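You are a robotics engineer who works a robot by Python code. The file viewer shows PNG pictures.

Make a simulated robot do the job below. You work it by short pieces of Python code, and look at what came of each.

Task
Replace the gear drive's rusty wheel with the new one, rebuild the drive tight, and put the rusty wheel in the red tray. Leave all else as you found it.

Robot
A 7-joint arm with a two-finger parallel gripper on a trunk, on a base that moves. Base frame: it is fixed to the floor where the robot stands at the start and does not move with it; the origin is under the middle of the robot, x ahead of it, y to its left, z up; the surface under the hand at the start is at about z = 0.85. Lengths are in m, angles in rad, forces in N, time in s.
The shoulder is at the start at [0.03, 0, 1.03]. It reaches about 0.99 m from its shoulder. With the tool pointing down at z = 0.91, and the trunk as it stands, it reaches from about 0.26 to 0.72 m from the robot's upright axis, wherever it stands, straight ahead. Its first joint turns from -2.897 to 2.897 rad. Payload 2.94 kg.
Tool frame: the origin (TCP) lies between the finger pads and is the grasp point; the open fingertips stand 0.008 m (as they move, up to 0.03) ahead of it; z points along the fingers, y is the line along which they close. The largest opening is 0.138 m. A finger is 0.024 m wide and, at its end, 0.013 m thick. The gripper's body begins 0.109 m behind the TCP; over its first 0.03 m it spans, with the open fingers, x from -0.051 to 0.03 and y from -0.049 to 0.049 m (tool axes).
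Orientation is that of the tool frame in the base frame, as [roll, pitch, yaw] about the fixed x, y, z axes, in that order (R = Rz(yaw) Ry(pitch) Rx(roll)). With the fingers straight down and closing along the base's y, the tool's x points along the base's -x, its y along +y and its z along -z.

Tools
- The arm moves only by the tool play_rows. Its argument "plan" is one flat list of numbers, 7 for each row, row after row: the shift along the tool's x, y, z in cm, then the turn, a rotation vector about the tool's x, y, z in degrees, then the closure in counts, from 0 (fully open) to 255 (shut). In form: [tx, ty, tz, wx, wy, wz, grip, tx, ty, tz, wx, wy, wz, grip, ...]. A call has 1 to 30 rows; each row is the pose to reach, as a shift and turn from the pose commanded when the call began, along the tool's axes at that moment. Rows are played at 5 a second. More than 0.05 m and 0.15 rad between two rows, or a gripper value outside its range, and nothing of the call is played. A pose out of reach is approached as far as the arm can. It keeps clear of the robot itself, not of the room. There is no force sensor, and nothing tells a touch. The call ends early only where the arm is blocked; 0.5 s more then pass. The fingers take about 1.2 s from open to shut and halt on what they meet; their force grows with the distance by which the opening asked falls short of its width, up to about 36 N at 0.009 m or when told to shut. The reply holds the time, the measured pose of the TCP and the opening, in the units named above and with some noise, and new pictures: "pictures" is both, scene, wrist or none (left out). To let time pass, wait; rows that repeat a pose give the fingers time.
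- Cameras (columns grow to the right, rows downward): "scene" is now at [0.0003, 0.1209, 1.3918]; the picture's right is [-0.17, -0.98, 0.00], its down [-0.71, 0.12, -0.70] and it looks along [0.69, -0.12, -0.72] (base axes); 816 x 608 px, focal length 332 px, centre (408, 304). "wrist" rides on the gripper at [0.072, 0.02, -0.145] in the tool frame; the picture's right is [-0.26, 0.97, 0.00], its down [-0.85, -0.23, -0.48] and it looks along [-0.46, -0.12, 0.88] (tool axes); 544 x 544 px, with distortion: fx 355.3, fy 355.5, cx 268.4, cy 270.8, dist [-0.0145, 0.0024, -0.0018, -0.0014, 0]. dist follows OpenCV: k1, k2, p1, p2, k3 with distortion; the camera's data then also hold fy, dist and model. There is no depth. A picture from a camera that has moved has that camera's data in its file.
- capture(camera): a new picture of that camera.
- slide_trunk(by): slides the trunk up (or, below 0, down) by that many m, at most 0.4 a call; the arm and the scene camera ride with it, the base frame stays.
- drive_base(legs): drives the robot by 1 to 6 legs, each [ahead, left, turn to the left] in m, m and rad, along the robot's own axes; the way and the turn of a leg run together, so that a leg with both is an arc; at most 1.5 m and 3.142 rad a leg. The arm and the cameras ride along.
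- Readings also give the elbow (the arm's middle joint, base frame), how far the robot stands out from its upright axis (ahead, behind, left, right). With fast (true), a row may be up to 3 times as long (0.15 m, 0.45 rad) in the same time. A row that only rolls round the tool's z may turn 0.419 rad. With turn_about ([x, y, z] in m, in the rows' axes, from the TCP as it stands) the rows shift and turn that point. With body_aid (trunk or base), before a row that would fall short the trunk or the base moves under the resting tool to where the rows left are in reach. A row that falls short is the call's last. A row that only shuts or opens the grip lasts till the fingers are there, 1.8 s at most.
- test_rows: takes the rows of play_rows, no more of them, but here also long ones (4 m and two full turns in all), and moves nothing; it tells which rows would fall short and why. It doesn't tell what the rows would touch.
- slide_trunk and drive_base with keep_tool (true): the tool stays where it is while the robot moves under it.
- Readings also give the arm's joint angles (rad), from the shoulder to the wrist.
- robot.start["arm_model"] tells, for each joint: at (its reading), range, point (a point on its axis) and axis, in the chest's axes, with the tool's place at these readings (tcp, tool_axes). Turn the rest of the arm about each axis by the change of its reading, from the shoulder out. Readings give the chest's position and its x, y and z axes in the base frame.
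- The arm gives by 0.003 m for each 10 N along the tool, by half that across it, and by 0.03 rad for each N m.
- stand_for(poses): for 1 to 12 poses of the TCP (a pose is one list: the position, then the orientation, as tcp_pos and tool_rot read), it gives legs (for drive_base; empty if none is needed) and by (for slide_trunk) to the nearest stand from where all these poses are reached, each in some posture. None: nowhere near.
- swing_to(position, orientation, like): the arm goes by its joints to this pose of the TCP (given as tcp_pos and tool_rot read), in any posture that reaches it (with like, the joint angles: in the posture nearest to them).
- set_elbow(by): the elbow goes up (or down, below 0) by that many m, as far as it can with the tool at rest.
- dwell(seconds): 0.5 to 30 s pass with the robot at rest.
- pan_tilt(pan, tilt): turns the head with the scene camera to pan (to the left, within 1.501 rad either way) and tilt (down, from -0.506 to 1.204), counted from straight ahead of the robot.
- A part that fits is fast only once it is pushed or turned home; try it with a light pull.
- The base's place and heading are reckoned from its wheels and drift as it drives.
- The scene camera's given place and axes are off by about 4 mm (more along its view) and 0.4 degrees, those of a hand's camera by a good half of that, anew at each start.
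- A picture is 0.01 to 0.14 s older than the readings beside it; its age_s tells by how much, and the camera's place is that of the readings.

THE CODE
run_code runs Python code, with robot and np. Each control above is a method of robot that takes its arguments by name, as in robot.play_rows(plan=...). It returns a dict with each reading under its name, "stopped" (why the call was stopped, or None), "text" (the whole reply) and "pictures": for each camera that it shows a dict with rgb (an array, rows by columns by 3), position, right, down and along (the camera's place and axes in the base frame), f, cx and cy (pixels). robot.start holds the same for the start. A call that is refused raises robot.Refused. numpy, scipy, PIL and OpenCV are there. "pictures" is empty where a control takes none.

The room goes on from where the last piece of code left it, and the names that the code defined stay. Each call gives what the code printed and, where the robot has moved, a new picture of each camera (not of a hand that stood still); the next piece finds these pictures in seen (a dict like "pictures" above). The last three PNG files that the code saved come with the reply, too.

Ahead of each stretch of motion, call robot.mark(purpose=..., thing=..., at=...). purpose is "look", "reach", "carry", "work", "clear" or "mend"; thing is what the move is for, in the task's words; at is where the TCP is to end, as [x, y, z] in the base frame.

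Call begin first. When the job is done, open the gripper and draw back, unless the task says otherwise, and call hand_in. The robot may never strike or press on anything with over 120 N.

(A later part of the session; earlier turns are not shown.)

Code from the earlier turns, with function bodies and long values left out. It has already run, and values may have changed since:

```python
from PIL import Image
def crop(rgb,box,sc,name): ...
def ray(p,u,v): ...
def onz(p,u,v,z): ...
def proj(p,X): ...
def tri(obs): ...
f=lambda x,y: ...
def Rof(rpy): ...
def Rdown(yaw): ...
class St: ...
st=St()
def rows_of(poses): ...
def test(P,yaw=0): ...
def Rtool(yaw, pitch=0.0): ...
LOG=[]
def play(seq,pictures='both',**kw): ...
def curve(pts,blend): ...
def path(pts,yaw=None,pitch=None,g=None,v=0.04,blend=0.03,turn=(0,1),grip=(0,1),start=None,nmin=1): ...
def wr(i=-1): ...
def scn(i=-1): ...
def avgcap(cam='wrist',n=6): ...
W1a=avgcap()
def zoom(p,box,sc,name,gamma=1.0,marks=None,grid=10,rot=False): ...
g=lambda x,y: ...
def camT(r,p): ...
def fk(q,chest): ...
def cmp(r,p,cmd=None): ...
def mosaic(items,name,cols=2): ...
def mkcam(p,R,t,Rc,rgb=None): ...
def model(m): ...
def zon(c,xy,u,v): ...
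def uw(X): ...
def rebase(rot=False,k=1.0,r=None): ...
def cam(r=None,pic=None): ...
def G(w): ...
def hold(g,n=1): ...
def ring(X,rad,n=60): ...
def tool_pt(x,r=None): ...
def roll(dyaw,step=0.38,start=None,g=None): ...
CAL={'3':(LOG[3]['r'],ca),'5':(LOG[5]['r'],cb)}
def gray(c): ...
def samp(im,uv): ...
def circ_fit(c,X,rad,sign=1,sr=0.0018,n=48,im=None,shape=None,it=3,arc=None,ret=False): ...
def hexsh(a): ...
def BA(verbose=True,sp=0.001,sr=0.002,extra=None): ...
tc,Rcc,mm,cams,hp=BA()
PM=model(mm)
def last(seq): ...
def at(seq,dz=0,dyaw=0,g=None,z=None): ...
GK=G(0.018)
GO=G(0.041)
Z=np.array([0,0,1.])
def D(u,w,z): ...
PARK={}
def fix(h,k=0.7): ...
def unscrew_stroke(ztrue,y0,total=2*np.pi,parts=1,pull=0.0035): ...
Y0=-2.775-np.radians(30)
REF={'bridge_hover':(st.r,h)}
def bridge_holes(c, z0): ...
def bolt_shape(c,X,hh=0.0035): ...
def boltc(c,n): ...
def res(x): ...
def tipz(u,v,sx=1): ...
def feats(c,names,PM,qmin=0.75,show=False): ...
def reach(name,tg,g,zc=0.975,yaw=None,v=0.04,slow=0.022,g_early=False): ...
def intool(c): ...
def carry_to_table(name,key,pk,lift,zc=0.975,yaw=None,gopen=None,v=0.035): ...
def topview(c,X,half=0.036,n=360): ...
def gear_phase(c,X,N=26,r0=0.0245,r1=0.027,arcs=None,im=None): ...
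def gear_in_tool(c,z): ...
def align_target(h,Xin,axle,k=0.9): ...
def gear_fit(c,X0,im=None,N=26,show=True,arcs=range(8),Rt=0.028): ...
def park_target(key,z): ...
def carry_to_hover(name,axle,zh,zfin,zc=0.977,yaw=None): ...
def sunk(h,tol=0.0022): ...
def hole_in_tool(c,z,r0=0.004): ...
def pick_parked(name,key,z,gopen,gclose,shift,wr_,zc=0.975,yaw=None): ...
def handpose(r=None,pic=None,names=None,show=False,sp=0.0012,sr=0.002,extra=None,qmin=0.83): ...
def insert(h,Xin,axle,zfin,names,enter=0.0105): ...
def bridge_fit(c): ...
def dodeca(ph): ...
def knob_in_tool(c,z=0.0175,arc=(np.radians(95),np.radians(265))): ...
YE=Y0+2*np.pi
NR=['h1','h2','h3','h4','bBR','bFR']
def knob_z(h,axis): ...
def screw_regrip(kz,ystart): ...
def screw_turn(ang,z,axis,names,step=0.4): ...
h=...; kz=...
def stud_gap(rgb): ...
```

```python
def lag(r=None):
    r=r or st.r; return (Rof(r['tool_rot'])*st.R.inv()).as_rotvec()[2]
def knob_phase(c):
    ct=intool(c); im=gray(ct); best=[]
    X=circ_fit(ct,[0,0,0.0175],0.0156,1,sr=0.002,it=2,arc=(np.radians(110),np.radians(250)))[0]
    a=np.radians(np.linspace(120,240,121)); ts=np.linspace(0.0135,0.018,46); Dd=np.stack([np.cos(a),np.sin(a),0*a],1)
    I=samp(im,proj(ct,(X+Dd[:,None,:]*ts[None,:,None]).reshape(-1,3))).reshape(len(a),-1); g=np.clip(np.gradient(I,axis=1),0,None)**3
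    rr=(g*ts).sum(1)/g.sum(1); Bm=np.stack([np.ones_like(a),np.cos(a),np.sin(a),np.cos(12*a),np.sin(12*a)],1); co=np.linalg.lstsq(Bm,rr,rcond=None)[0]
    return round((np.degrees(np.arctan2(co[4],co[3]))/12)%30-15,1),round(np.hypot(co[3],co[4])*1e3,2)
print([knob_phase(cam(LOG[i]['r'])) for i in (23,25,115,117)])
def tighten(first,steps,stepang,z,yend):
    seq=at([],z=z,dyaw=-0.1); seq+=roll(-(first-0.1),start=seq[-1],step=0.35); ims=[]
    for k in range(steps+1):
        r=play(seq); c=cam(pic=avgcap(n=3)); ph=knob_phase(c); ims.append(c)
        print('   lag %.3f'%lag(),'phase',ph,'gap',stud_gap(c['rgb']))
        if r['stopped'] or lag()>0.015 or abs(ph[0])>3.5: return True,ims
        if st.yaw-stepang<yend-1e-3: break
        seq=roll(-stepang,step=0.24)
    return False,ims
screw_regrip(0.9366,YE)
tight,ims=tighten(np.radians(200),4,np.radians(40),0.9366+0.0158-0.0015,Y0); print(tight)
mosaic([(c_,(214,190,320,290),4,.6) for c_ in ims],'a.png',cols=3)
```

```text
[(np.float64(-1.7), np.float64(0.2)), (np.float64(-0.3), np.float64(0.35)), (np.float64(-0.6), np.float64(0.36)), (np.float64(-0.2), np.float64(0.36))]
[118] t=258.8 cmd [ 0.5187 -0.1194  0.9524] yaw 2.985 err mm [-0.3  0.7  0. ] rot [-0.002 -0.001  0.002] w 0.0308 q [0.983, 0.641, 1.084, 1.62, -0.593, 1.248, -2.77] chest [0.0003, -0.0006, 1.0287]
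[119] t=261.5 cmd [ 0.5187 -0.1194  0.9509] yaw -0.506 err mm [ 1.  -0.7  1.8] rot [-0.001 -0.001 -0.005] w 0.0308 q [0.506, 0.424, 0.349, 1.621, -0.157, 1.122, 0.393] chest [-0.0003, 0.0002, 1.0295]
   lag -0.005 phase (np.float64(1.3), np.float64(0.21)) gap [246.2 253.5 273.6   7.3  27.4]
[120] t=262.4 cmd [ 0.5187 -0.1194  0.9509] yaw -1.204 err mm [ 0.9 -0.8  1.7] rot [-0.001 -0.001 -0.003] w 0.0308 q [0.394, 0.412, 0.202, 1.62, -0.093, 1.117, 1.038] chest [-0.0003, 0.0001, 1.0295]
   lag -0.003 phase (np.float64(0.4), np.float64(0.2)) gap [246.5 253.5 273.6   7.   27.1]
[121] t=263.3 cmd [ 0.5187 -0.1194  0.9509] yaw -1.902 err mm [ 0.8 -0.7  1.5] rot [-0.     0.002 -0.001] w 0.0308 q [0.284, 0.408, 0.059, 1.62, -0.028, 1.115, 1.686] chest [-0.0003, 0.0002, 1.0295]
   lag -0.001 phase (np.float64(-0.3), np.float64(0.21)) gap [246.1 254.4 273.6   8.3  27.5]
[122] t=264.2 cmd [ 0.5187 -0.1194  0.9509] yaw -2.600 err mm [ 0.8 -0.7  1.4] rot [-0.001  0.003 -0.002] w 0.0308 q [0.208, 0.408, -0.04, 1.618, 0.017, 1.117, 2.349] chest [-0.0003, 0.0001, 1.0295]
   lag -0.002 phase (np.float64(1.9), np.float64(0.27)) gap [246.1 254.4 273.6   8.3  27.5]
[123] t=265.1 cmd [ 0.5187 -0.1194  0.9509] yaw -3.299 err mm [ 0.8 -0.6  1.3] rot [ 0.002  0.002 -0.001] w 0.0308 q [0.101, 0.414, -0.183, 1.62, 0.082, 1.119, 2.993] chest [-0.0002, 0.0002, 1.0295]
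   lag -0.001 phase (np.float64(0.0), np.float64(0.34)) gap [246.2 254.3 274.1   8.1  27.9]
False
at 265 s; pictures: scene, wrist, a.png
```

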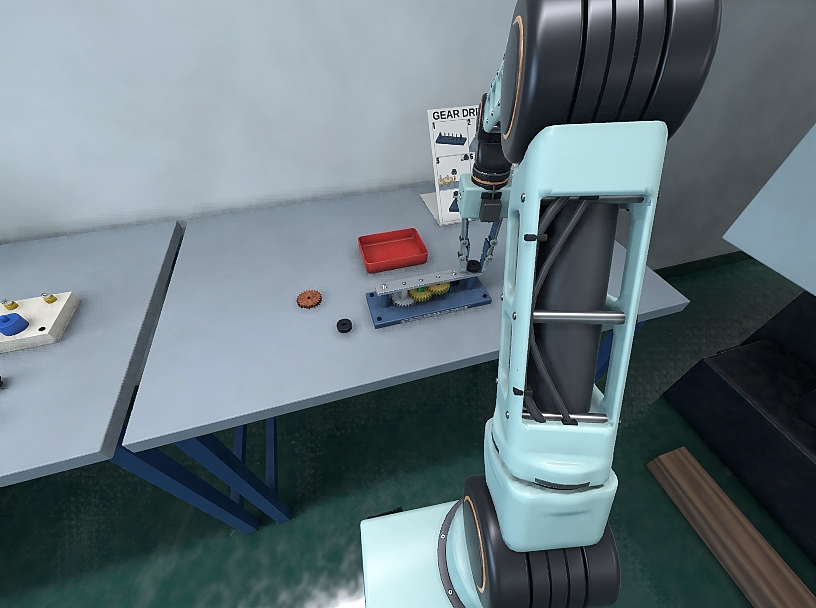

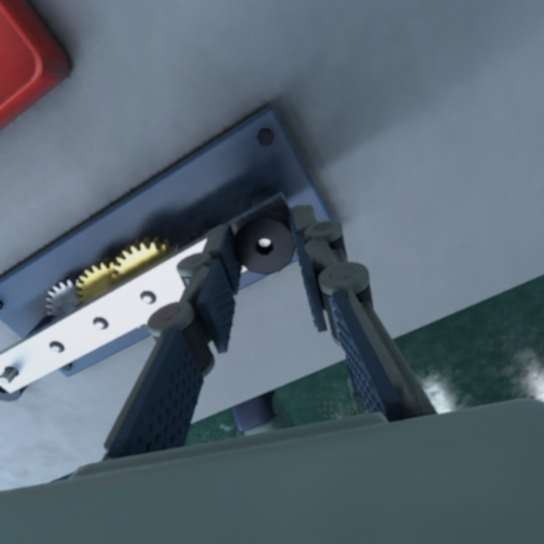

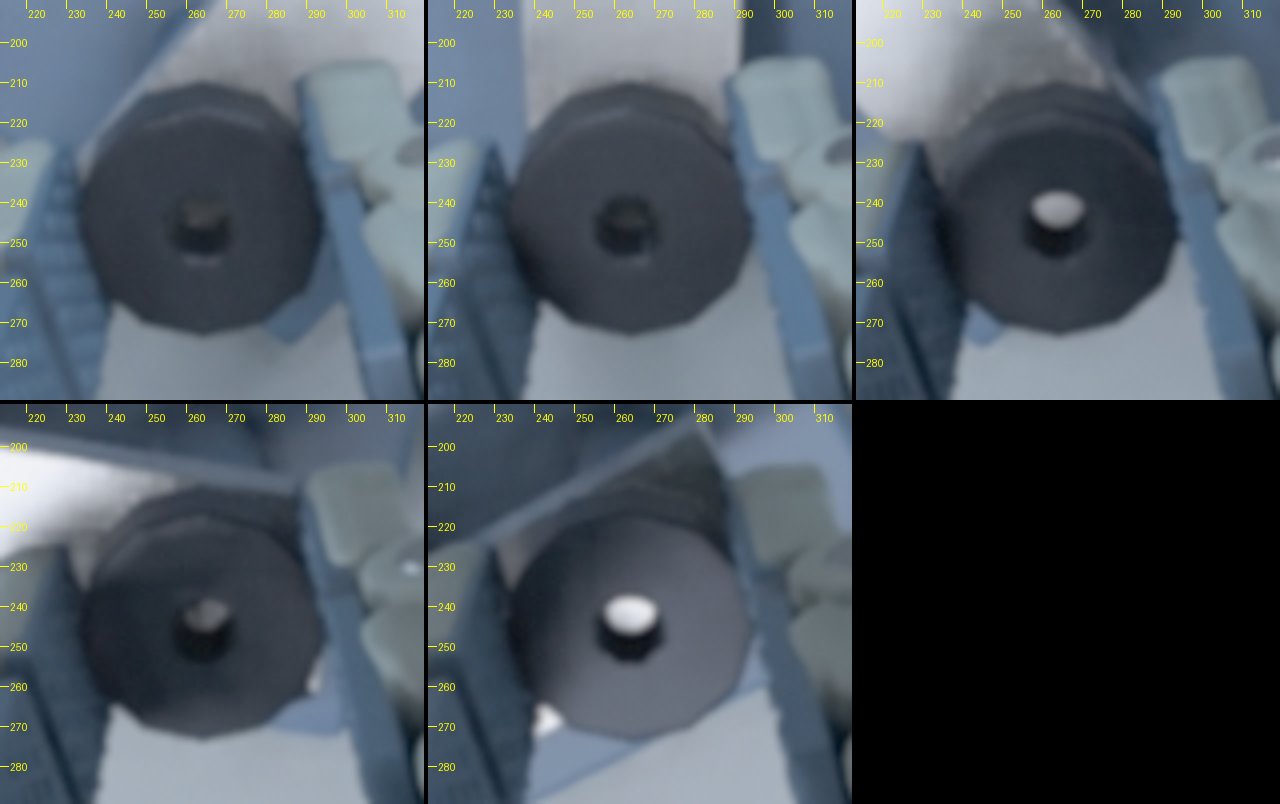

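```python
h=handpose(pic=ims[-1],names=NR,qmin=0.75); print(knob_z(h,PM['kR']))
screw_regrip(0.9356,YE)
tight,ims=tighten(np.radians(40),6,np.radians(40),0.9356+0.0158-0.001,Y0); print(tight)
mosaic([(c_,(214,190,320,290),4,.6) for c_ in ims],'a.png',cols=3)
```

```text
seen ['h1', 'h2', 'h3', 'bBR'] true [ 518.72 -119.21  951.9 ] true-cmd [0.01 0.2  1.  ] rot [-0.1  1.6  0.4] cost 2.0
   knob in tool [-1.26  0.06 17.5 ] 14.96 0.85 hole [-0.37 -0.07] 4.45 0.77
0.9367129870525582
[124] t=270.0 cmd [ 0.5187 -0.1194  0.9514] yaw 2.985 err mm [ 0.7 -0.6  1. ] rot [-0.002 -0.002  0.001] w 0.0308 q [0.977, 0.632, 1.066, 1.625, -0.581, 1.236, -2.78] chest [0.0002, -0.0001, 1.0296]
[125] t=271.0 cmd [ 0.5187 -0.1194  0.9504] yaw 2.286 err mm [-0.  -1.2  0. ] rot [ 0.001 -0.003  0.011] w 0.0318 q [0.904, 0.569, 0.93, 1.627, -0.483, 1.192, -2.166] chest [0.0002, -0.0002, 1.0297]
   lag 0.011 phase (np.float64(-10.3), np.float64(0.16)) gap [244.8 255.  273.4  10.2  28.6]
True
at 271 s; pictures: scene, wrist, a.png
```

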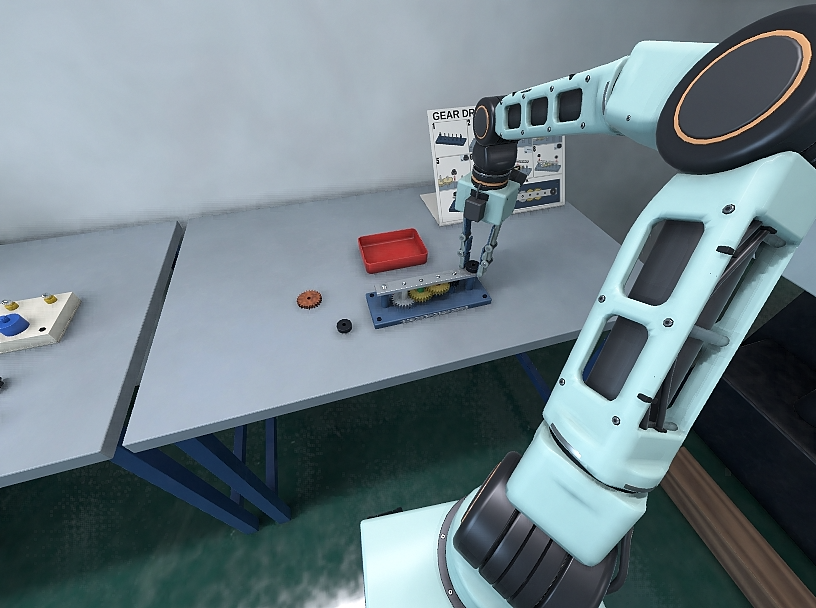

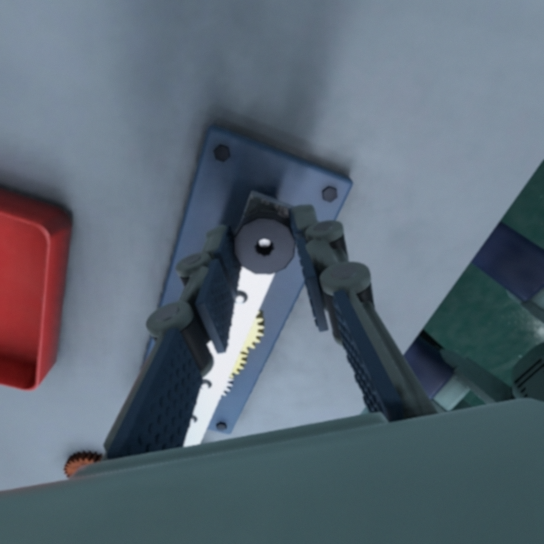

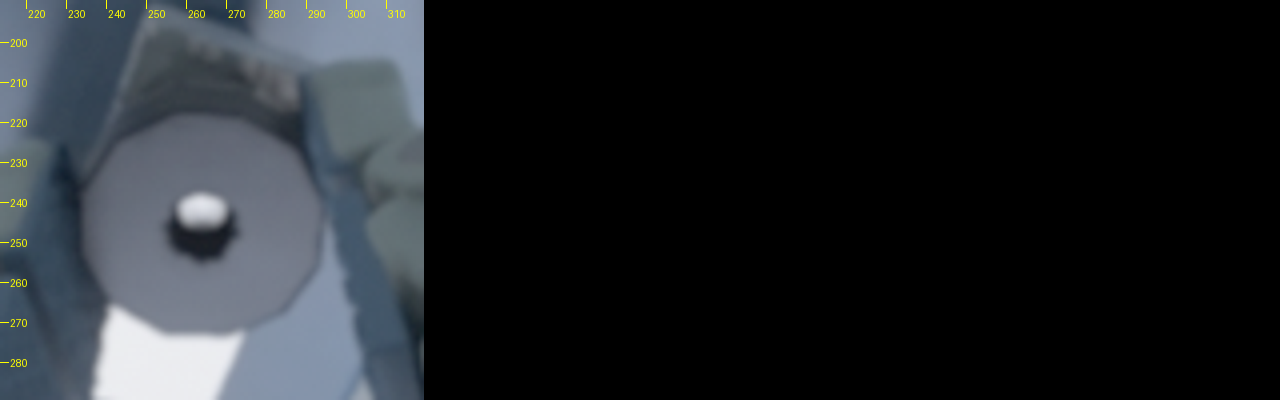

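```python
r=play(roll(-np.radians(26),step=0.12,g=255)); c=cam(pic=avgcap()); print('lag %.3f'%lag(),knob_phase(c),stud_gap(c['rgb']))
mosaic([(ims[-1],(214,190,320,290),5,.6),(c,(214,190,320,290),5,.6)],'a.png')
```

```text
[126] t=272.2 cmd [ 0.5187 -0.1194  0.9504] yaw 1.833 err mm [-0.5  0.7 -1. ] rot [ 0.002 -0.003  0.017] w 0.0317 q [0.84, 0.529, 0.824, 1.627, -0.412, 1.166, -1.77] chest [0.0003, 0.0, 1.0298]
lag 0.017 (np.float64(-7.7), np.float64(0.24)) [247.1 254.9 274.1   7.8  27. ]
at 272 s; pictures: scene, wrist, a.png
```

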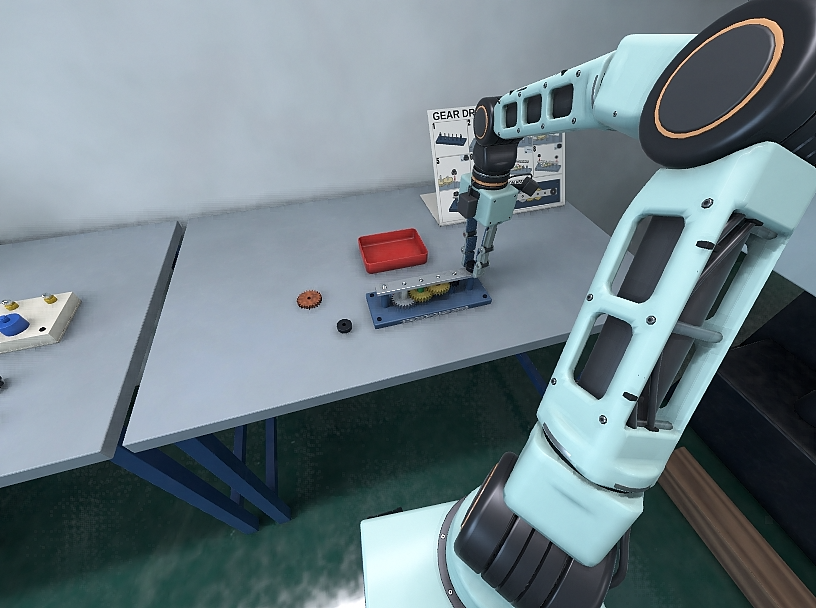

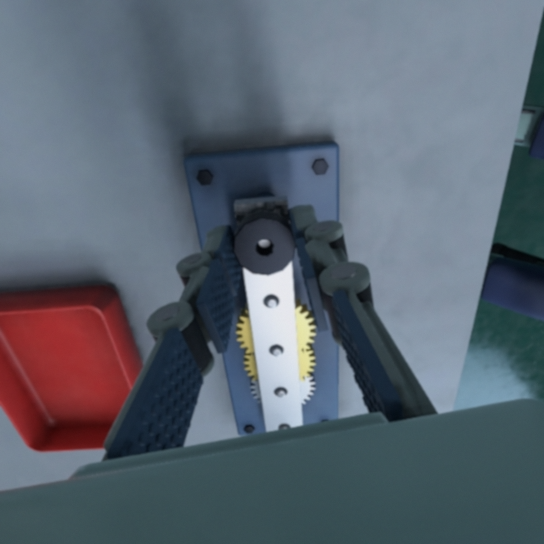

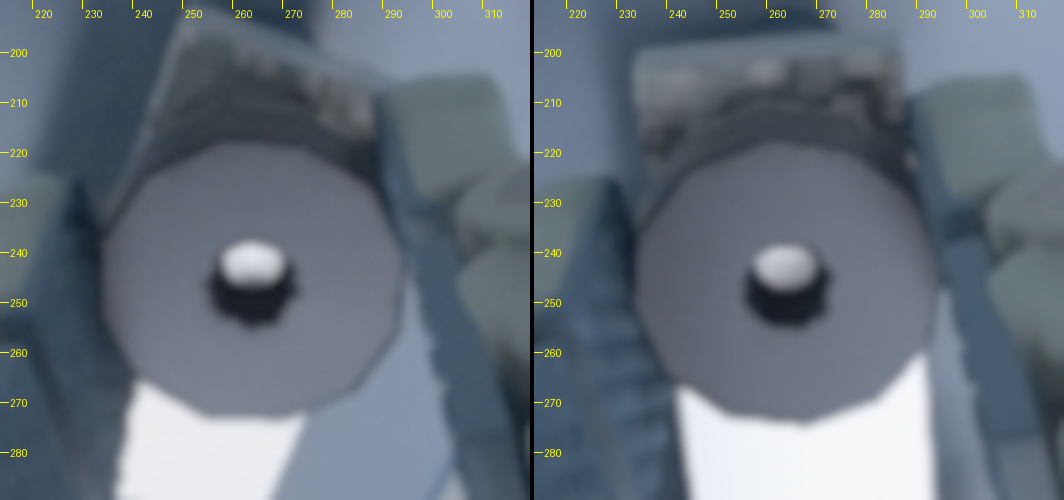

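```python
robot.mark(purpose='clear',thing='right knob',at=list(map(float,st.p+Z*0.03)))
r=play(at([],g=G(0.046))); h=handpose(pic=avgcap(),names=NR,qmin=0.75); REF['kR_tight']=(r,h)
def knob_world(c,axis,z0=0.935):
    im=gray(c); v=(axis-c['position'])[:2]; a0=np.arctan2(v[1],v[0]); best=[]
    a=a0+np.radians(np.linspace(-95,95,120)); Dd=np.stack([np.cos(a),np.sin(a),0*a],1)
    def score(x):
        rr=0.0154*dodeca(np.radians(x[1]))(a); C=axis*[1,1,0]+Z*x[0]/1e3
        return -np.sqrt(np.abs(samp(im,proj(c,C+Dd*(rr+0.0003)[:,None]))-samp(im,proj(c,C+Dd*(rr-0.0003)[:,None])))+1).mean()
    from scipy.optimize import minimize
    g_=min((score([z,p]),z,p) for z in np.arange(932,942,0.5) for p in range(0,30,3))
    return np.round(minimize(score,g_[1:],method='Nelder-Mead',options=dict(xatol=.02,fatol=1e-4,initial_simplex=np.array(g_[1:])+[[0,0],[.4,0],[0,2]])).x,2)
print('now',knob_world(h[2],PM['kR']))
h21=handpose(LOG[21]['r'],None,names=NR,qmin=0.75); print('start',knob_world(h21[2],PM['kR']))
h20=handpose(LOG[20]['r'],None,names=NR,qmin=0.75); print('start',knob_world(h20[2],PM['kR']))
Image.fromarray(np.concatenate([topview(c_,PM['kR']*[1,1,0]+Z*0.935,half=0.025,n=500) for c_ in (h21[2],h[2])],1)).point(lambda v:255*(v/255)**.6).save('a.png')
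```

```text
[127] t=272.7 cmd [ 0.5187 -0.1194  0.9504] yaw 1.833 err mm [-0.6  0.4 -0.9] rot [-0.    -0.004 -0.   ] w 0.0463 q [0.838, 0.527, 0.82, 1.627, -0.41, 1.166, -1.754] chest [0.0002, -0.0001, 1.0298]
   seen ['h2', 'h3', 'h4', 'bBR', 'bFR'] true [ 518.16 -119.64  950.67] true-cmd [-0.55 -0.24  0.27] rot [-1.1 -4.6  0.7] cost 3.7
now [935.05  23.85]
   seen ['h2', 'h3', 'h4', 'bBR'] true [ 518.02 -119.27  950.37] true-cmd [-0.69  0.14 -0.03] rot [   2.8    0.3 1678. ] cost 2.0
start [934.21  22.2 ]
   seen ['h2', 'h3', 'h4', 'bBR', 'bFR'] true [ 517.42 -117.96  974.02] true-cmd [-1.29  1.45 23.62] rot [  -6.9   -4.5 1677.3] cost 1.3
start [934.48  20.45]
at 273 s; pictures: scene, wrist, a.png
```

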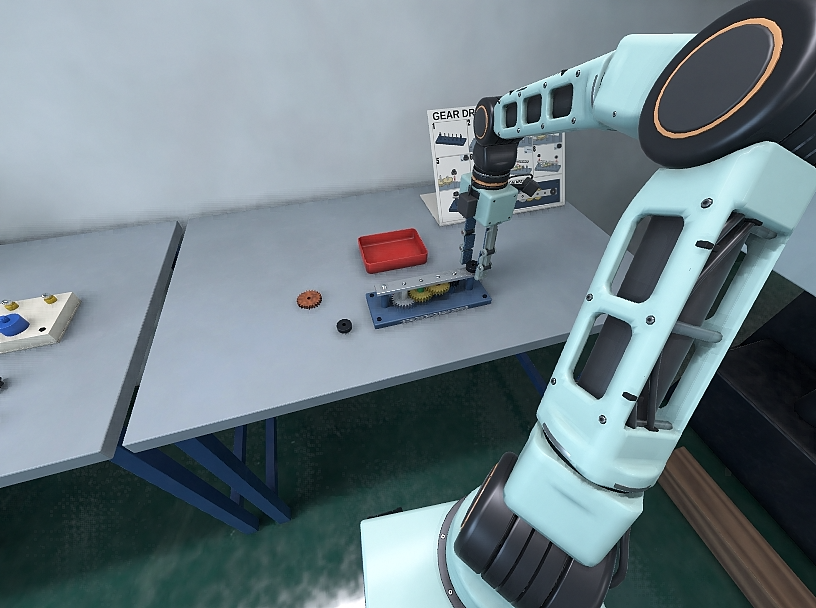

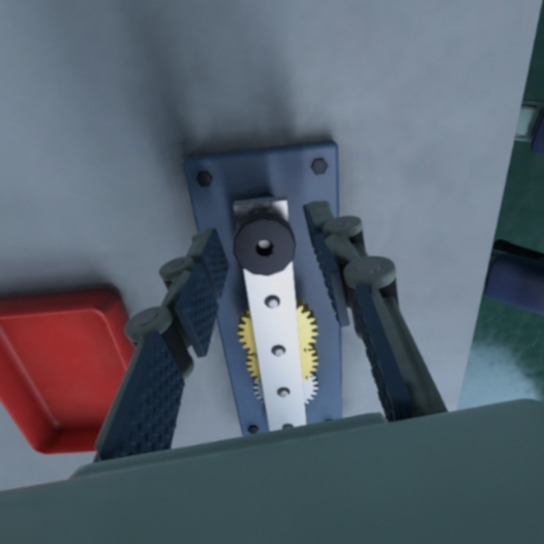

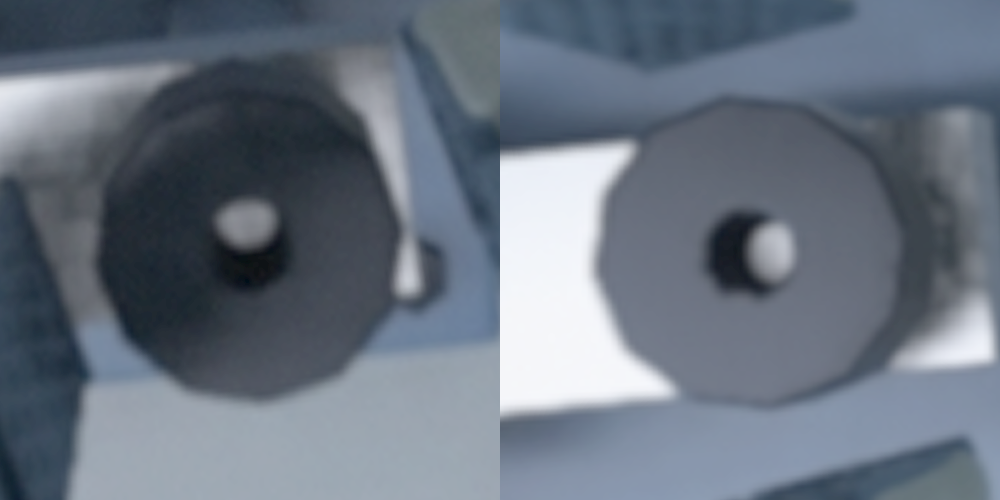

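```python
r=reach('left knob',PARK['kL']['p']+[-0.0002,0.0002,-0.0005],G(0.046),yaw=PARK['kL']['yaw']+np.pi/2,zc=0.985)
c=cam(pic=avgcap()); X=knob_in_tool(c); print(knob_phase(c))
d=st.R.apply((X-[-0.0004,0,0])*[1,1,0]); d[2]=0; assert np.linalg.norm(d)<0.004
seq=[(st.p+0.8*d,st.yaw,0,G(0.038))] if np.linalg.norm(d)>0.0008 else []
seq+=at(seq,g=GK); r=play(seq,pictures='none'); assert 0.029<r['gripper_width']<0.033
YL0=-2.775; YLE=YL0+2*np.pi; NL=['h1','h2','h3','h4','bBL','bFL']
r=carry_to_hover('left knob, onto its stud',PM['kL'],0.963,0.951,zc=0.98,yaw=YLE)
h=handpose(pic=avgcap(),names=NL,show=True,qmin=0.85); X=knob_in_tool(h[2])
hr=handpose(LOG[14]['r'],None,names=NL,qmin=0.85); Xr=knob_in_tool(hr[2]); eref=(hr[0]+hr[1].apply(Xr)-PM['kL']); enow=(h[0]+h[1].apply(X)-PM['kL']); print(eref*1e3,enow*1e3)
mosaic([(c,(200,180,340,310),5,.6),(h[2],(200,180,340,310),5,.6)],'a.png')
```

```text
[128] t=276.3 cmd [0.4575 0.171  0.8827] yaw 2.985 err mm [-1.3 -0.5 -0.1] rot [-0.002  0.003  0.   ] w 0.0463 q [0.405, 0.621, 1.038, 1.868, -0.625, 1.03, -2.086] chest [0.0002, -0.0001, 1.0294]
   knob in tool [ 0.73 -0.06 17.5 ] 15.34 1.0 hole [ 0.74 -0.06] 4.33 0.81
(np.float64(-1.6), np.float64(0.19))
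[129] t=277.2 cmd [0.4584 0.1709 0.8827] yaw 2.985 err mm [-0.   0.4  0.4] rot [-0.002  0.003  0.   ] w 0.0306 q [0.405, 0.623, 1.037, 1.864, -0.627, 1.03, -2.087] chest [0.0002, -0.0001, 1.0294]
[130] t=279.1 cmd [0.4976 0.0792 0.963 ] yaw 3.508 err mm [ 0.4 -1.   0.6] rot [-0.004 -0.004  0.   ] w 0.0306 q [0.717, 0.642, 1.26, 1.716, -0.644, 1.269, -2.817] chest [0.0003, 0.0, 1.0293]
h1 [-0.19 -1.84] 4.65 0.56
h2 [-0.24 -2.21] 4.65 1.0
h3 [-0.31 -2.47] 4.69 1.0
h4 [-0.35 -2.78] 4.73 0.9
bBL [-0.09 -1.04] 4.73 1.08
bFL [-0.68  0.04] 2.92 0.56
   seen ['h2', 'h3', 'h4', 'bBL'] true [497.68  79.62 961.87] true-cmd [ 0.13  0.38 -1.13] rot [-4.3 -3.9  1.1] cost 3.3
   knob in tool [-0.64  0.01 17.5 ] 15.08 0.85 hole [-0.37  0.  ] 4.35 0.73
   seen ['h2', 'h3', 'bBL'] true [497.34  79.37 956.04] true-cmd [-0.22  0.13 -6.96] rot [-1.9 -2.9  2.1] cost 0.1
   knob in tool [-0.06  0.09 17.5 ] 14.98 0.81 hole [ 0.22 -0.01] 4.32 0.79
[-0.1847 -0.0038  5.0205] [-0.4001  0.0624 10.8527]
at 279 s; pictures: scene, wrist, a.png
```

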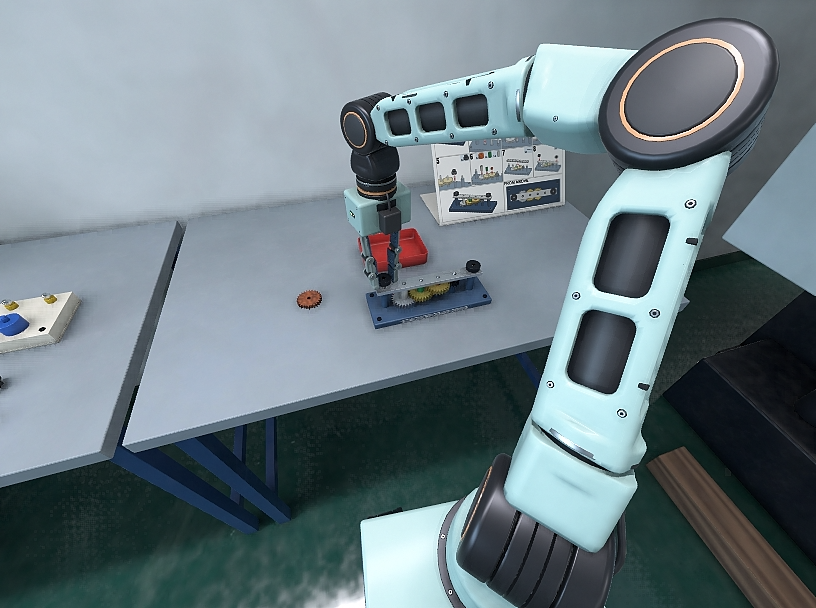

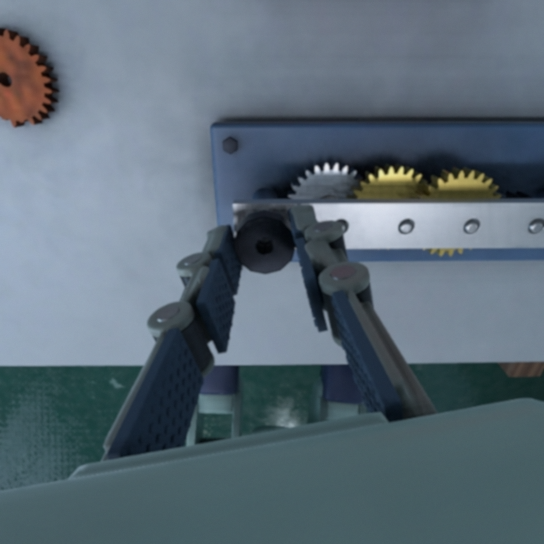

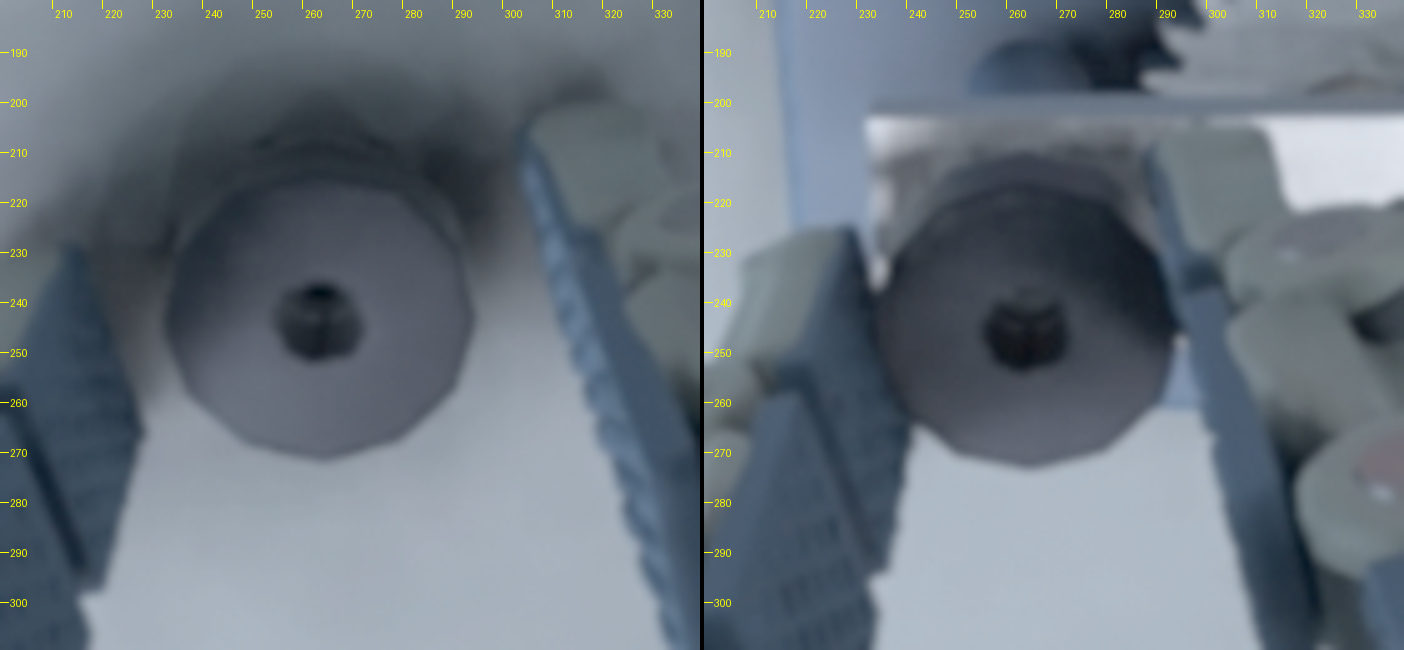

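```python
tg=st.p+[0.0001,-0.0001,0]; tg[2]=0.9552
r=play(path([tg],v=0.003)); h=handpose(pic=avgcap(),names=NL,qmin=0.85); print(knob_z(h,PM['kL'])); ims=[h[2]]
if h[0][2]<0.959:
    robot.mark(purpose='work',thing='left knob (screw on)',at=[float(st.p[0]),float(st.p[1]),0.951])
    h,kz=screw_turn(2*np.pi,0.9542,PM['kL'],NL,step=0.38); ims.append(h[2]); print(stud_gap(h[2]['rgb']),lag())
for i in (3,11,14): print(i,knob_z(handpose(LOG[i]['r'],None,names=NL,qmin=0.85),PM['kL']))
mosaic([(c_,(200,180,340,310),5,.6) for c_ in ims],'a.png')
```

```text
[131] t=280.0 cmd [0.4977 0.0791 0.9552] yaw 3.508 err mm [-1.3 -0.2  0.5] rot [-0.004 -0.004 -0.002] w 0.0306 q [0.714, 0.648, 1.255, 1.728, -0.651, 1.255, -2.81] chest [0.0001, -0.0003, 1.0294]
   seen ['h2', 'h3', 'bBL'] true [497.38  79.81 956.11] true-cmd [-0.27  0.67  0.91] rot [-4.1 -3.9 -0.9] cost 1.6
   knob in tool [-0.6   0.03 17.5 ] 15.06 0.83 hole [-0.32 -0.08] 4.35 0.96
0.9400056861726508
[132] t=284.1 cmd [0.4977 0.0791 0.9542] yaw -2.775 err mm [-0.3  0.5  0.9] rot [-0.002 -0.003 -0.004] w 0.0306 q [-0.14, 0.328, 0.037, 1.728, -0.014, 1.086, 2.957] chest [0.0001, -0.0001, 1.0292]
   seen ['h2', 'h3', 'bBL'] true [497.34  79.77 954.91] true-cmd [-0.32  0.62  0.71] rot [-2.6 -3.1 -3.7] cost 1.0
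   knob in tool [-0.59  0.04 17.5 ] 15.07 0.83 hole [-0.2   0.01] 4.37 0.92
   knob top 938.91
[242.6 253.7 273.2  11.1  30.6] -0.003595243033391525
   seen ['h2', 'h3', 'bBL'] true [497.74  79.31 951.05] true-cmd [ 0.08  0.17 -3.15] rot [ 2.8 -1.1 -2.7] cost 0.5
   knob in tool [-0.89 -0.09 17.5 ] 15.24 0.88 hole [-0.62 -0.16] 4.45 0.9
3 0.9350081109304468
   seen ['h2', 'h3', 'bBL'] true [497.81  79.43 954.33] true-cmd [0.15 0.29 0.13] rot [-0.1 -2.9 -1.1] cost 0.6
   knob in tool [-0.68 -0.03 17.5 ] 14.98 0.88 hole [-0.23  0.05] 4.44 0.85
11 0.9375963008419097
   seen ['h2', 'h3', 'bBL'] true [497.34  79.37 956.04] true-cmd [-0.32  0.23  1.84] rot [-1.9 -2.9  2.1] cost 0.1
   knob in tool [-0.06  0.09 17.5 ] 14.98 0.81 hole [ 0.22 -0.01] 4.32 0.79
14 0.9389505368234102
at 284 s; pictures: scene, wrist, a.png
```

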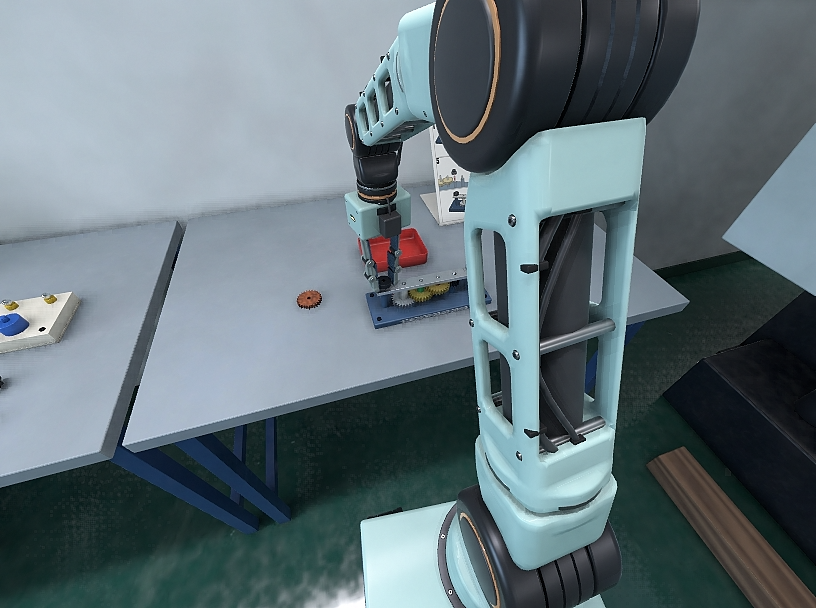

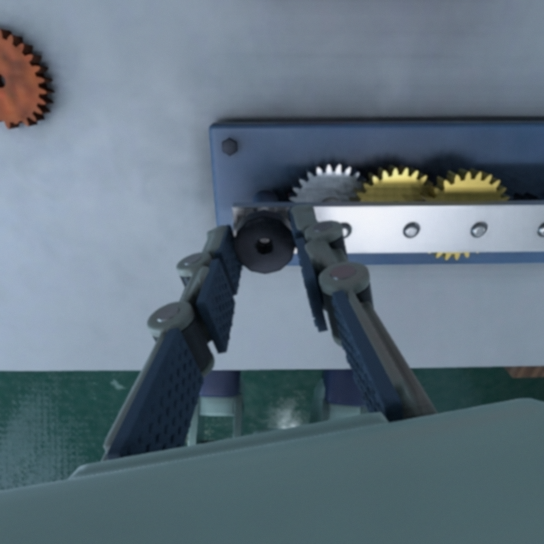

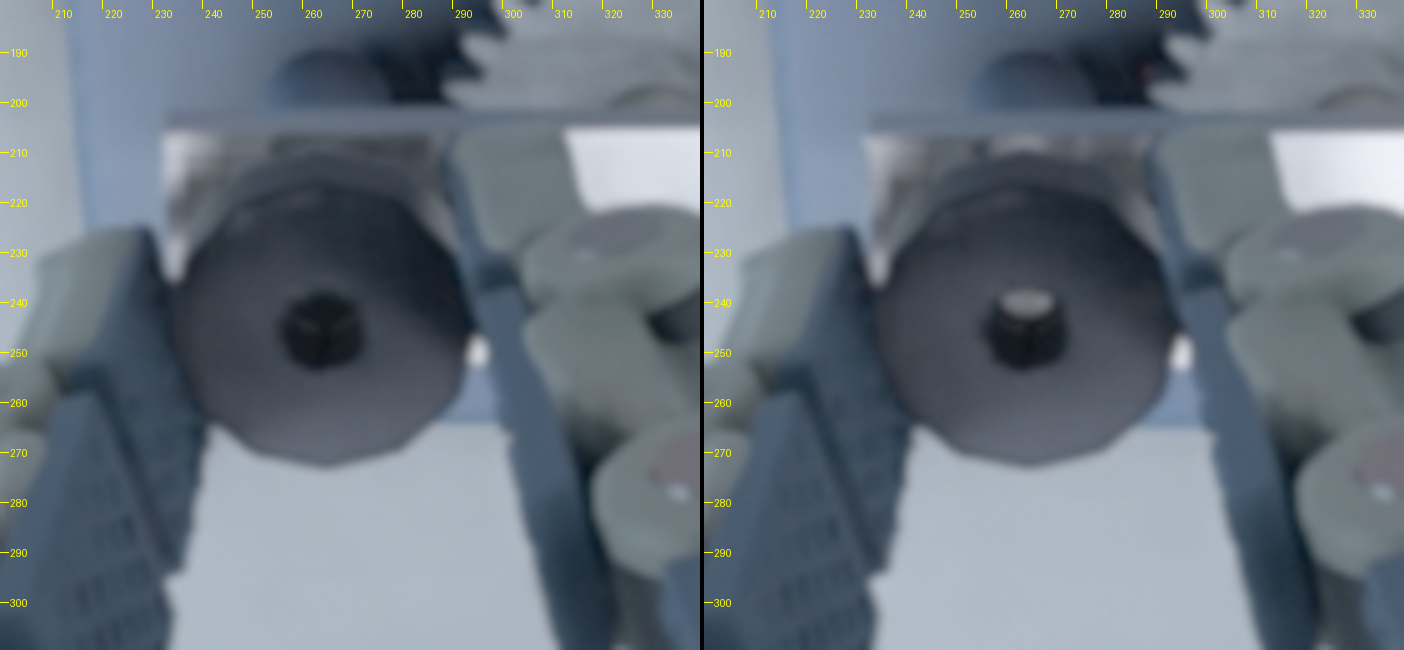

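```python
st.p=st.p+[-0.0002,0.0004,0]; tgxy=PM['kL']
def screw_regrip(kz,ystart,xy=None,off=0.0158):
    seq=at([],z=kz+off)
    if xy is not None: seq[0][0][:2]=xy[:2]
    seq+=at(seq,g=GO); seq+=roll(ystart-st.yaw,step=0.40,start=seq[-1]); seq+=at(seq); seq+=at(seq,g=GK)
    return play(seq,pictures='none')
ims=[]
for k in range(3):
    screw_regrip(kz,YLE,PM['kL'],off=0.0162); h,kz2=screw_turn(2*np.pi,kz+0.0162-0.0018,PM['kL'],NL); ims.append(h[2])
    print('   lag %.3f'%lag(),knob_phase(h[2]),stud_gap(h[2]['rgb']))
    ok=0.0007<kz-kz2<0.0019 and not st.r['stopped']; kz=kz2
    if not ok: break
mosaic([(c_,(214,190,320,290),4,.6) for c_ in ims],'a.png',cols=3)
```

```text
[133] t=289.0 cmd [0.4976 0.0792 0.9551] yaw 3.508 err mm [-0.2  0.4 -0.2] rot [-0.002 -0.001  0.003] w 0.0306 q [0.709, 0.642, 1.243, 1.726, -0.642, 1.251, -2.82] chest [0.0002, 0.0, 1.0291]
[134] t=292.9 cmd [0.4976 0.0792 0.9533] yaw -2.775 err mm [ 0.4 -0.5  1. ] rot [ 0.     0.001 -0.002] w 0.0306 q [-0.18, 0.33, -0.014, 1.728, 0.003, 1.084, 2.941] chest [0.0001, -0.0001, 1.0297]
   seen ['h2', 'h3', 'bBL'] true [497.42  79.65 953.71] true-cmd [-0.13  0.41  0.4 ] rot [-1.4  0.5 -2.9] cost 3.0
   knob in tool [-0.61  0.01 17.5 ] 15.06 0.79 hole [-0.14 -0.09] 4.43 0.92
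   knob top 937.73
   lag -0.002 (np.float64(1.1), np.float64(0.16)) [243.6 253.8 273.2  10.2  29.6]
[135] t=298.2 cmd [0.4976 0.0792 0.9539] yaw 3.508 err mm [ 0.3 -0.5  0.7] rot [-0.001 -0.     0.002] w 0.0306 q [0.707, 0.641, 1.236, 1.728, -0.637, 1.246, -2.826] chest [0.0002, 0.0, 1.0294]
[136] t=302.0 cmd [0.4976 0.0792 0.9521] yaw -2.775 err mm [ 0.4 -0.3  1.6] rot [ 0.001 -0.004 -0.001] w 0.0306 q [-0.175, 0.328, -0.009, 1.733, 0.002, 1.077, 2.941] chest [0.0001, -0.0001, 1.0292]
   seen ['h2', 'h3', 'bBL'] true [497.25  79.61 952.75] true-cmd [-0.31  0.37  0.62] rot [-0.3 -4.3 -1.2] cost 2.2
   knob in tool [-0.34  0.   17.5 ] 15.13 0.88 hole [-0.02  0.01] 4.4 0.81
   knob top 936.44
   lag -0.001 (np.float64(-0.2), np.float64(0.13)) [244.3 253.6 272.9   9.3  28.6]
[137] t=307.1 cmd [0.4976 0.0792 0.9526] yaw 3.508 err mm [-0.3 -0.1 -0.8] rot [ 0.004 -0.001  0.   ] w 0.0306 q [0.709, 0.641, 1.232, 1.731, -0.634, 1.239, -2.826] chest [0.0001, -0.0005, 1.0299]
[138] t=311.0 cmd [0.4976 0.0792 0.9508] yaw -2.775 err mm [-0.3  0.8 -0.9] rot [ 0.    -0.002  0.   ] w 0.0306 q [-0.176, 0.33, -0.01, 1.735, 0.002, 1.075, 2.941] chest [0.0001, -0.0006, 1.0297]
   seen ['h2', 'h3', 'bBL'] true [497.03  79.55 950.54] true-cmd [-0.53  0.31 -0.29] rot [-1.5 -2.7 -0.5] cost 1.8
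   knob in tool [-0.56 -0.11 17.5 ] 15.13 0.83 hole [-0.17 -0.02] 4.37 0.75
   knob top 935.31
   lag 0.000 (np.float64(0.1), np.float64(0.12)) [246.  253.6 273.4   7.6  27.4]
at 311 s; pictures: scene, wrist, a.png
```

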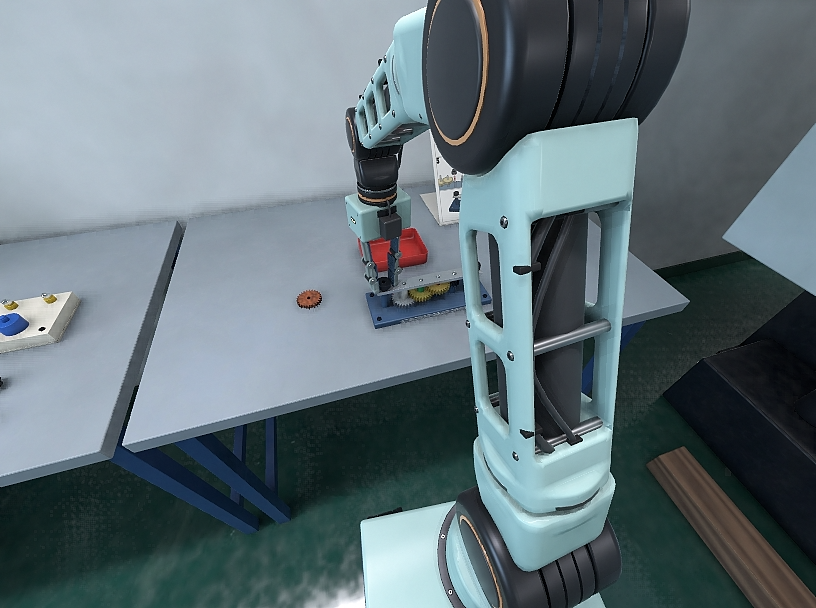

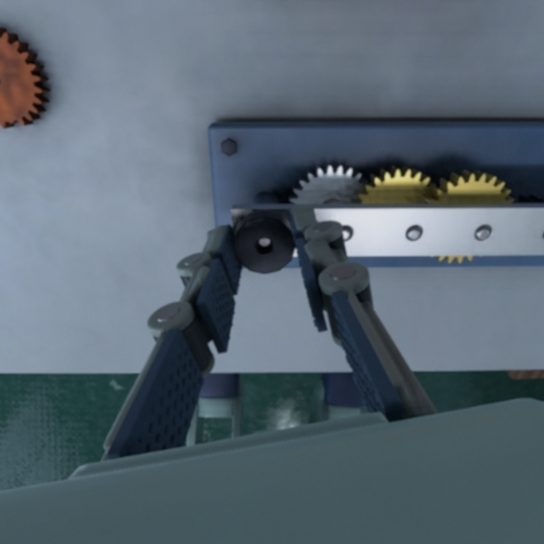

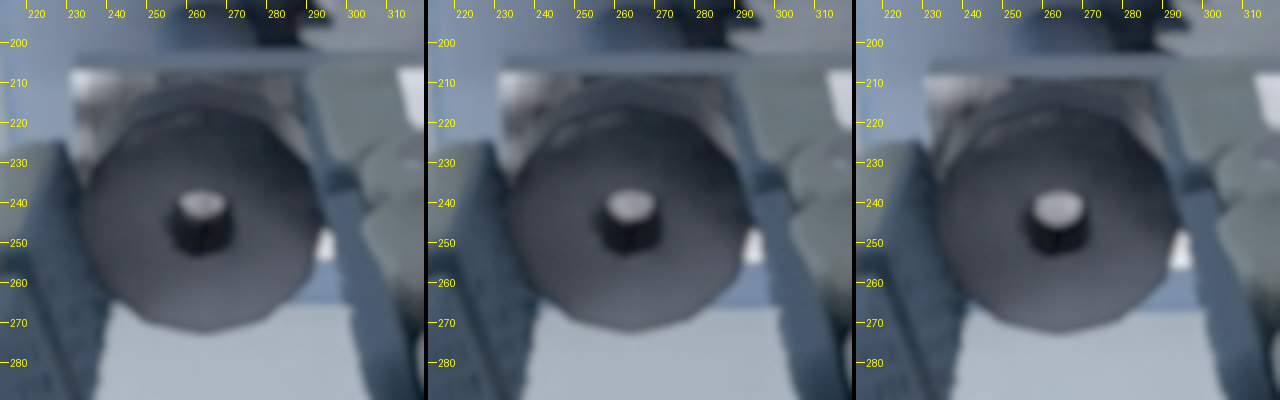

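```python
GK0=GK; GK=255
screw_regrip(kz,YL0+np.radians(240),PM['kL'],off=0.0162)
GK=GK0
seq=at([],z=st.p[2]-0.001,dyaw=-0.1); seq+=roll(-(np.radians(42)-0.1),start=seq[-1],step=0.16)
ims=[]; res_=[]
for k in range(5):
    r=play(seq); h=handpose(pic=avgcap(n=4),names=NL,qmin=0.8); ims.append(h[2]); kw=knob_world(h[2],PM['kL']); ph=knob_phase(h[2])
    print('   lag %.3f'%lag(),ph,'world',kw); res_.append((abs(ph[0])>4 and r['gripper_width']>0.0312))
    if r['stopped'] or (len(res_)>1 and res_[-2]): break
    seq=roll(-np.radians(40 if not res_[-1] else 38),step=0.14)
mosaic([(c_,(214,190,320,290),4,.6) for c_ in ims],'a.png',cols=3)
```

```text
[139] t=314.9 cmd [0.4976 0.0792 0.9515] yaw 1.414 err mm [ 0.   0.6 -1.2] rot [0.    0.001 0.004] w 0.0306 q [0.41, 0.415, 0.735, 1.733, -0.305, 1.112, -0.998] chest [0.0002, -0.0005, 1.0302]
[140] t=316.3 cmd [0.4976 0.0792 0.9505] yaw 0.681 err mm [ 0.5 -1.6 -0.7] rot [ 0.002 -0.001  0.005] w 0.0323 q [0.291, 0.38, 0.574, 1.737, -0.227, 1.091, -0.33] chest [0.0001, -0.0005, 1.0302]
   seen ['h1', 'h2', 'h3', 'bFL'] true [497.08  79.35 949.91] true-cmd [-0.48  0.11 -0.6 ] rot [-0.9 -2.3  4.9] cost 4.3
   lag 0.005 (np.float64(11.9), np.float64(0.21)) world [933.99  27.27]
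[141] t=317.6 cmd [0.4976 0.0792 0.9505] yaw 0.018 err mm [ 0.8 -1.4 -0.9] rot [ 0.001 -0.001  0.   ] w 0.0313 q [0.213, 0.367, 0.473, 1.735, -0.183, 1.086, 0.302] chest [-0.0008, 0.0004, 1.031]
   seen ['h2', 'h3', 'h4', 'bFL'] true [497.4   79.38 949.37] true-cmd [-0.15  0.14 -1.14] rot [-0.7 -1.1  0.6] cost 1.8
   lag 0.000 (np.float64(5.8), np.float64(0.22)) world [933.51  26.04]
at 318 s; pictures: scene, wrist, a.png
```

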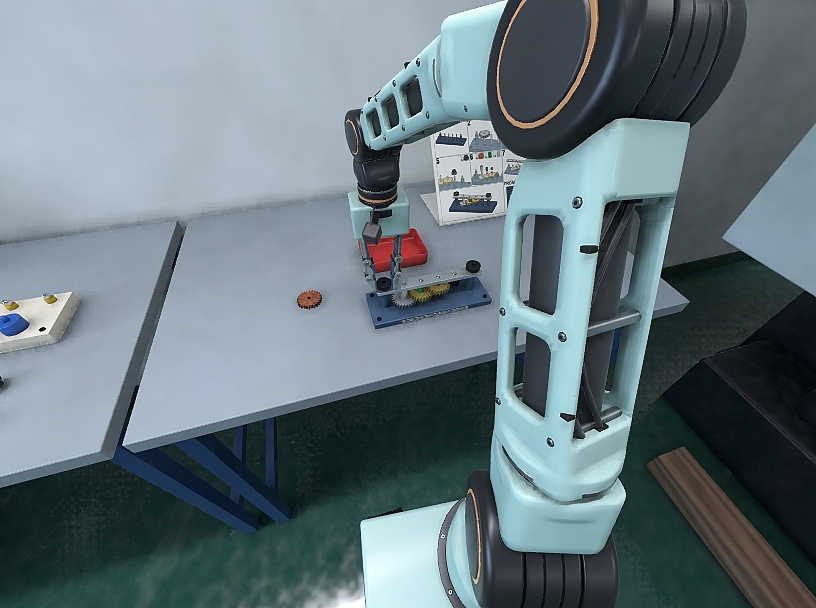

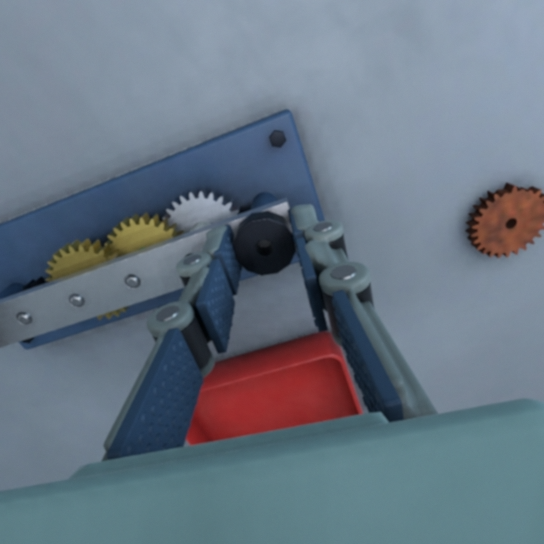

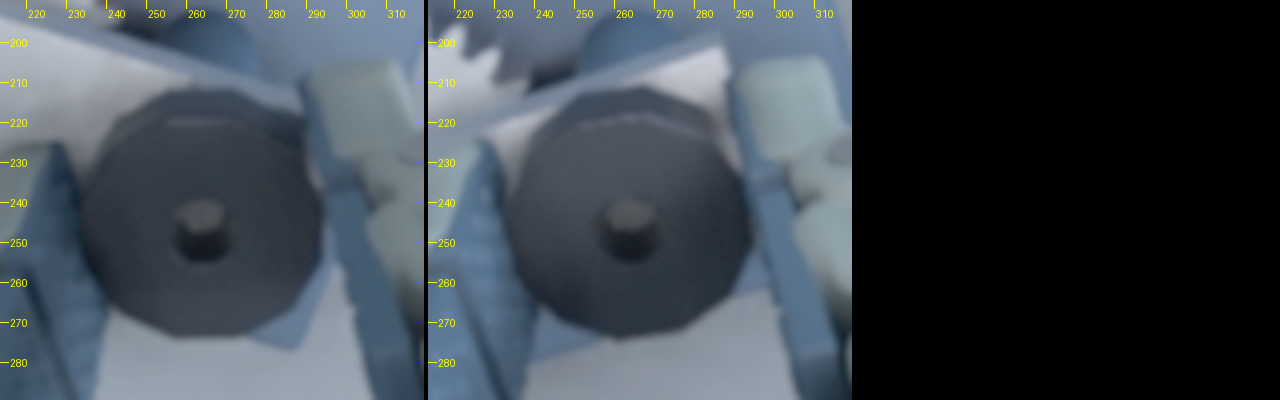

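```python
robot.mark(purpose='clear',thing='left knob',at=list(map(float,st.p+Z*0.03)))
r=play(at([],g=G(0.046))); h=handpose(pic=avgcap(),names=NL,qmin=0.8); REF['kL_tight']=(r,h); print(knob_world(h[2],PM['kL']))
h2_=handpose(LOG[2]['r'],None,names=NL,qmin=0.8); print('start',knob_world(h2_[2],PM['kL']))
Xr=circ_fit(h[2],[0.5555,0.2465,0.860],0.004,1,sr=0.003,it=4); print(Xr,gear_phase(h[2],Xr[0]))
cA=cams['1']; cA['rgb']=W1a['rgb']; cB=REF['bridge_hover'][1][2]; cC=cams['5']; cC['rgb']=CAL['5'][1]['rgb']
mosaic([(cA,(275,280,455,400),3.5,.8),(cC,(400,165,544,390),3,.8),(cB,(0,175,170,400),3,.8),(h[2],(180,320,380,450),3.2,.8)],'a.png')
```

```text
[142] t=318.1 cmd [0.4976 0.0792 0.9505] yaw 0.018 err mm [-0.7 -0.1  0.8] rot [ 0.001 -0.001  0.   ] w 0.0463 q [0.213, 0.365, 0.473, 1.733, -0.183, 1.087, 0.302] chest [-0.0008, 0.0002, 1.031]
   seen ['h2', 'h3', 'bFL'] true [497.68  79.   950.55] true-cmd [ 0.12 -0.24  0.04] rot [ 0.4 -1.3 -0.9] cost 0.9
[933.44  25.12]
   seen ['h2', 'h3', 'bBL'] true [497.25  79.22 951.13] true-cmd [-0.31 -0.02  0.62] rot [    1.8     4.8 -2795.8] cost 0.5
start [934.17  21.12]
(array([0.5554, 0.2452, 0.86  ]), np.float64(0.0037030509958583657), np.float64(0.9583333333333334)) [(0, 5.2, 7.9), (45, 6.0, 7.8), (90, 10.1, 3.4), (135, 11.7, 4.5), (180, 12.6, 11.8), (225, 12.0, 15.4), (270, 12.4, 12.0), (315, 0.8, 5.9)]
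at 318 s; pictures: scene, wrist, a.png
```

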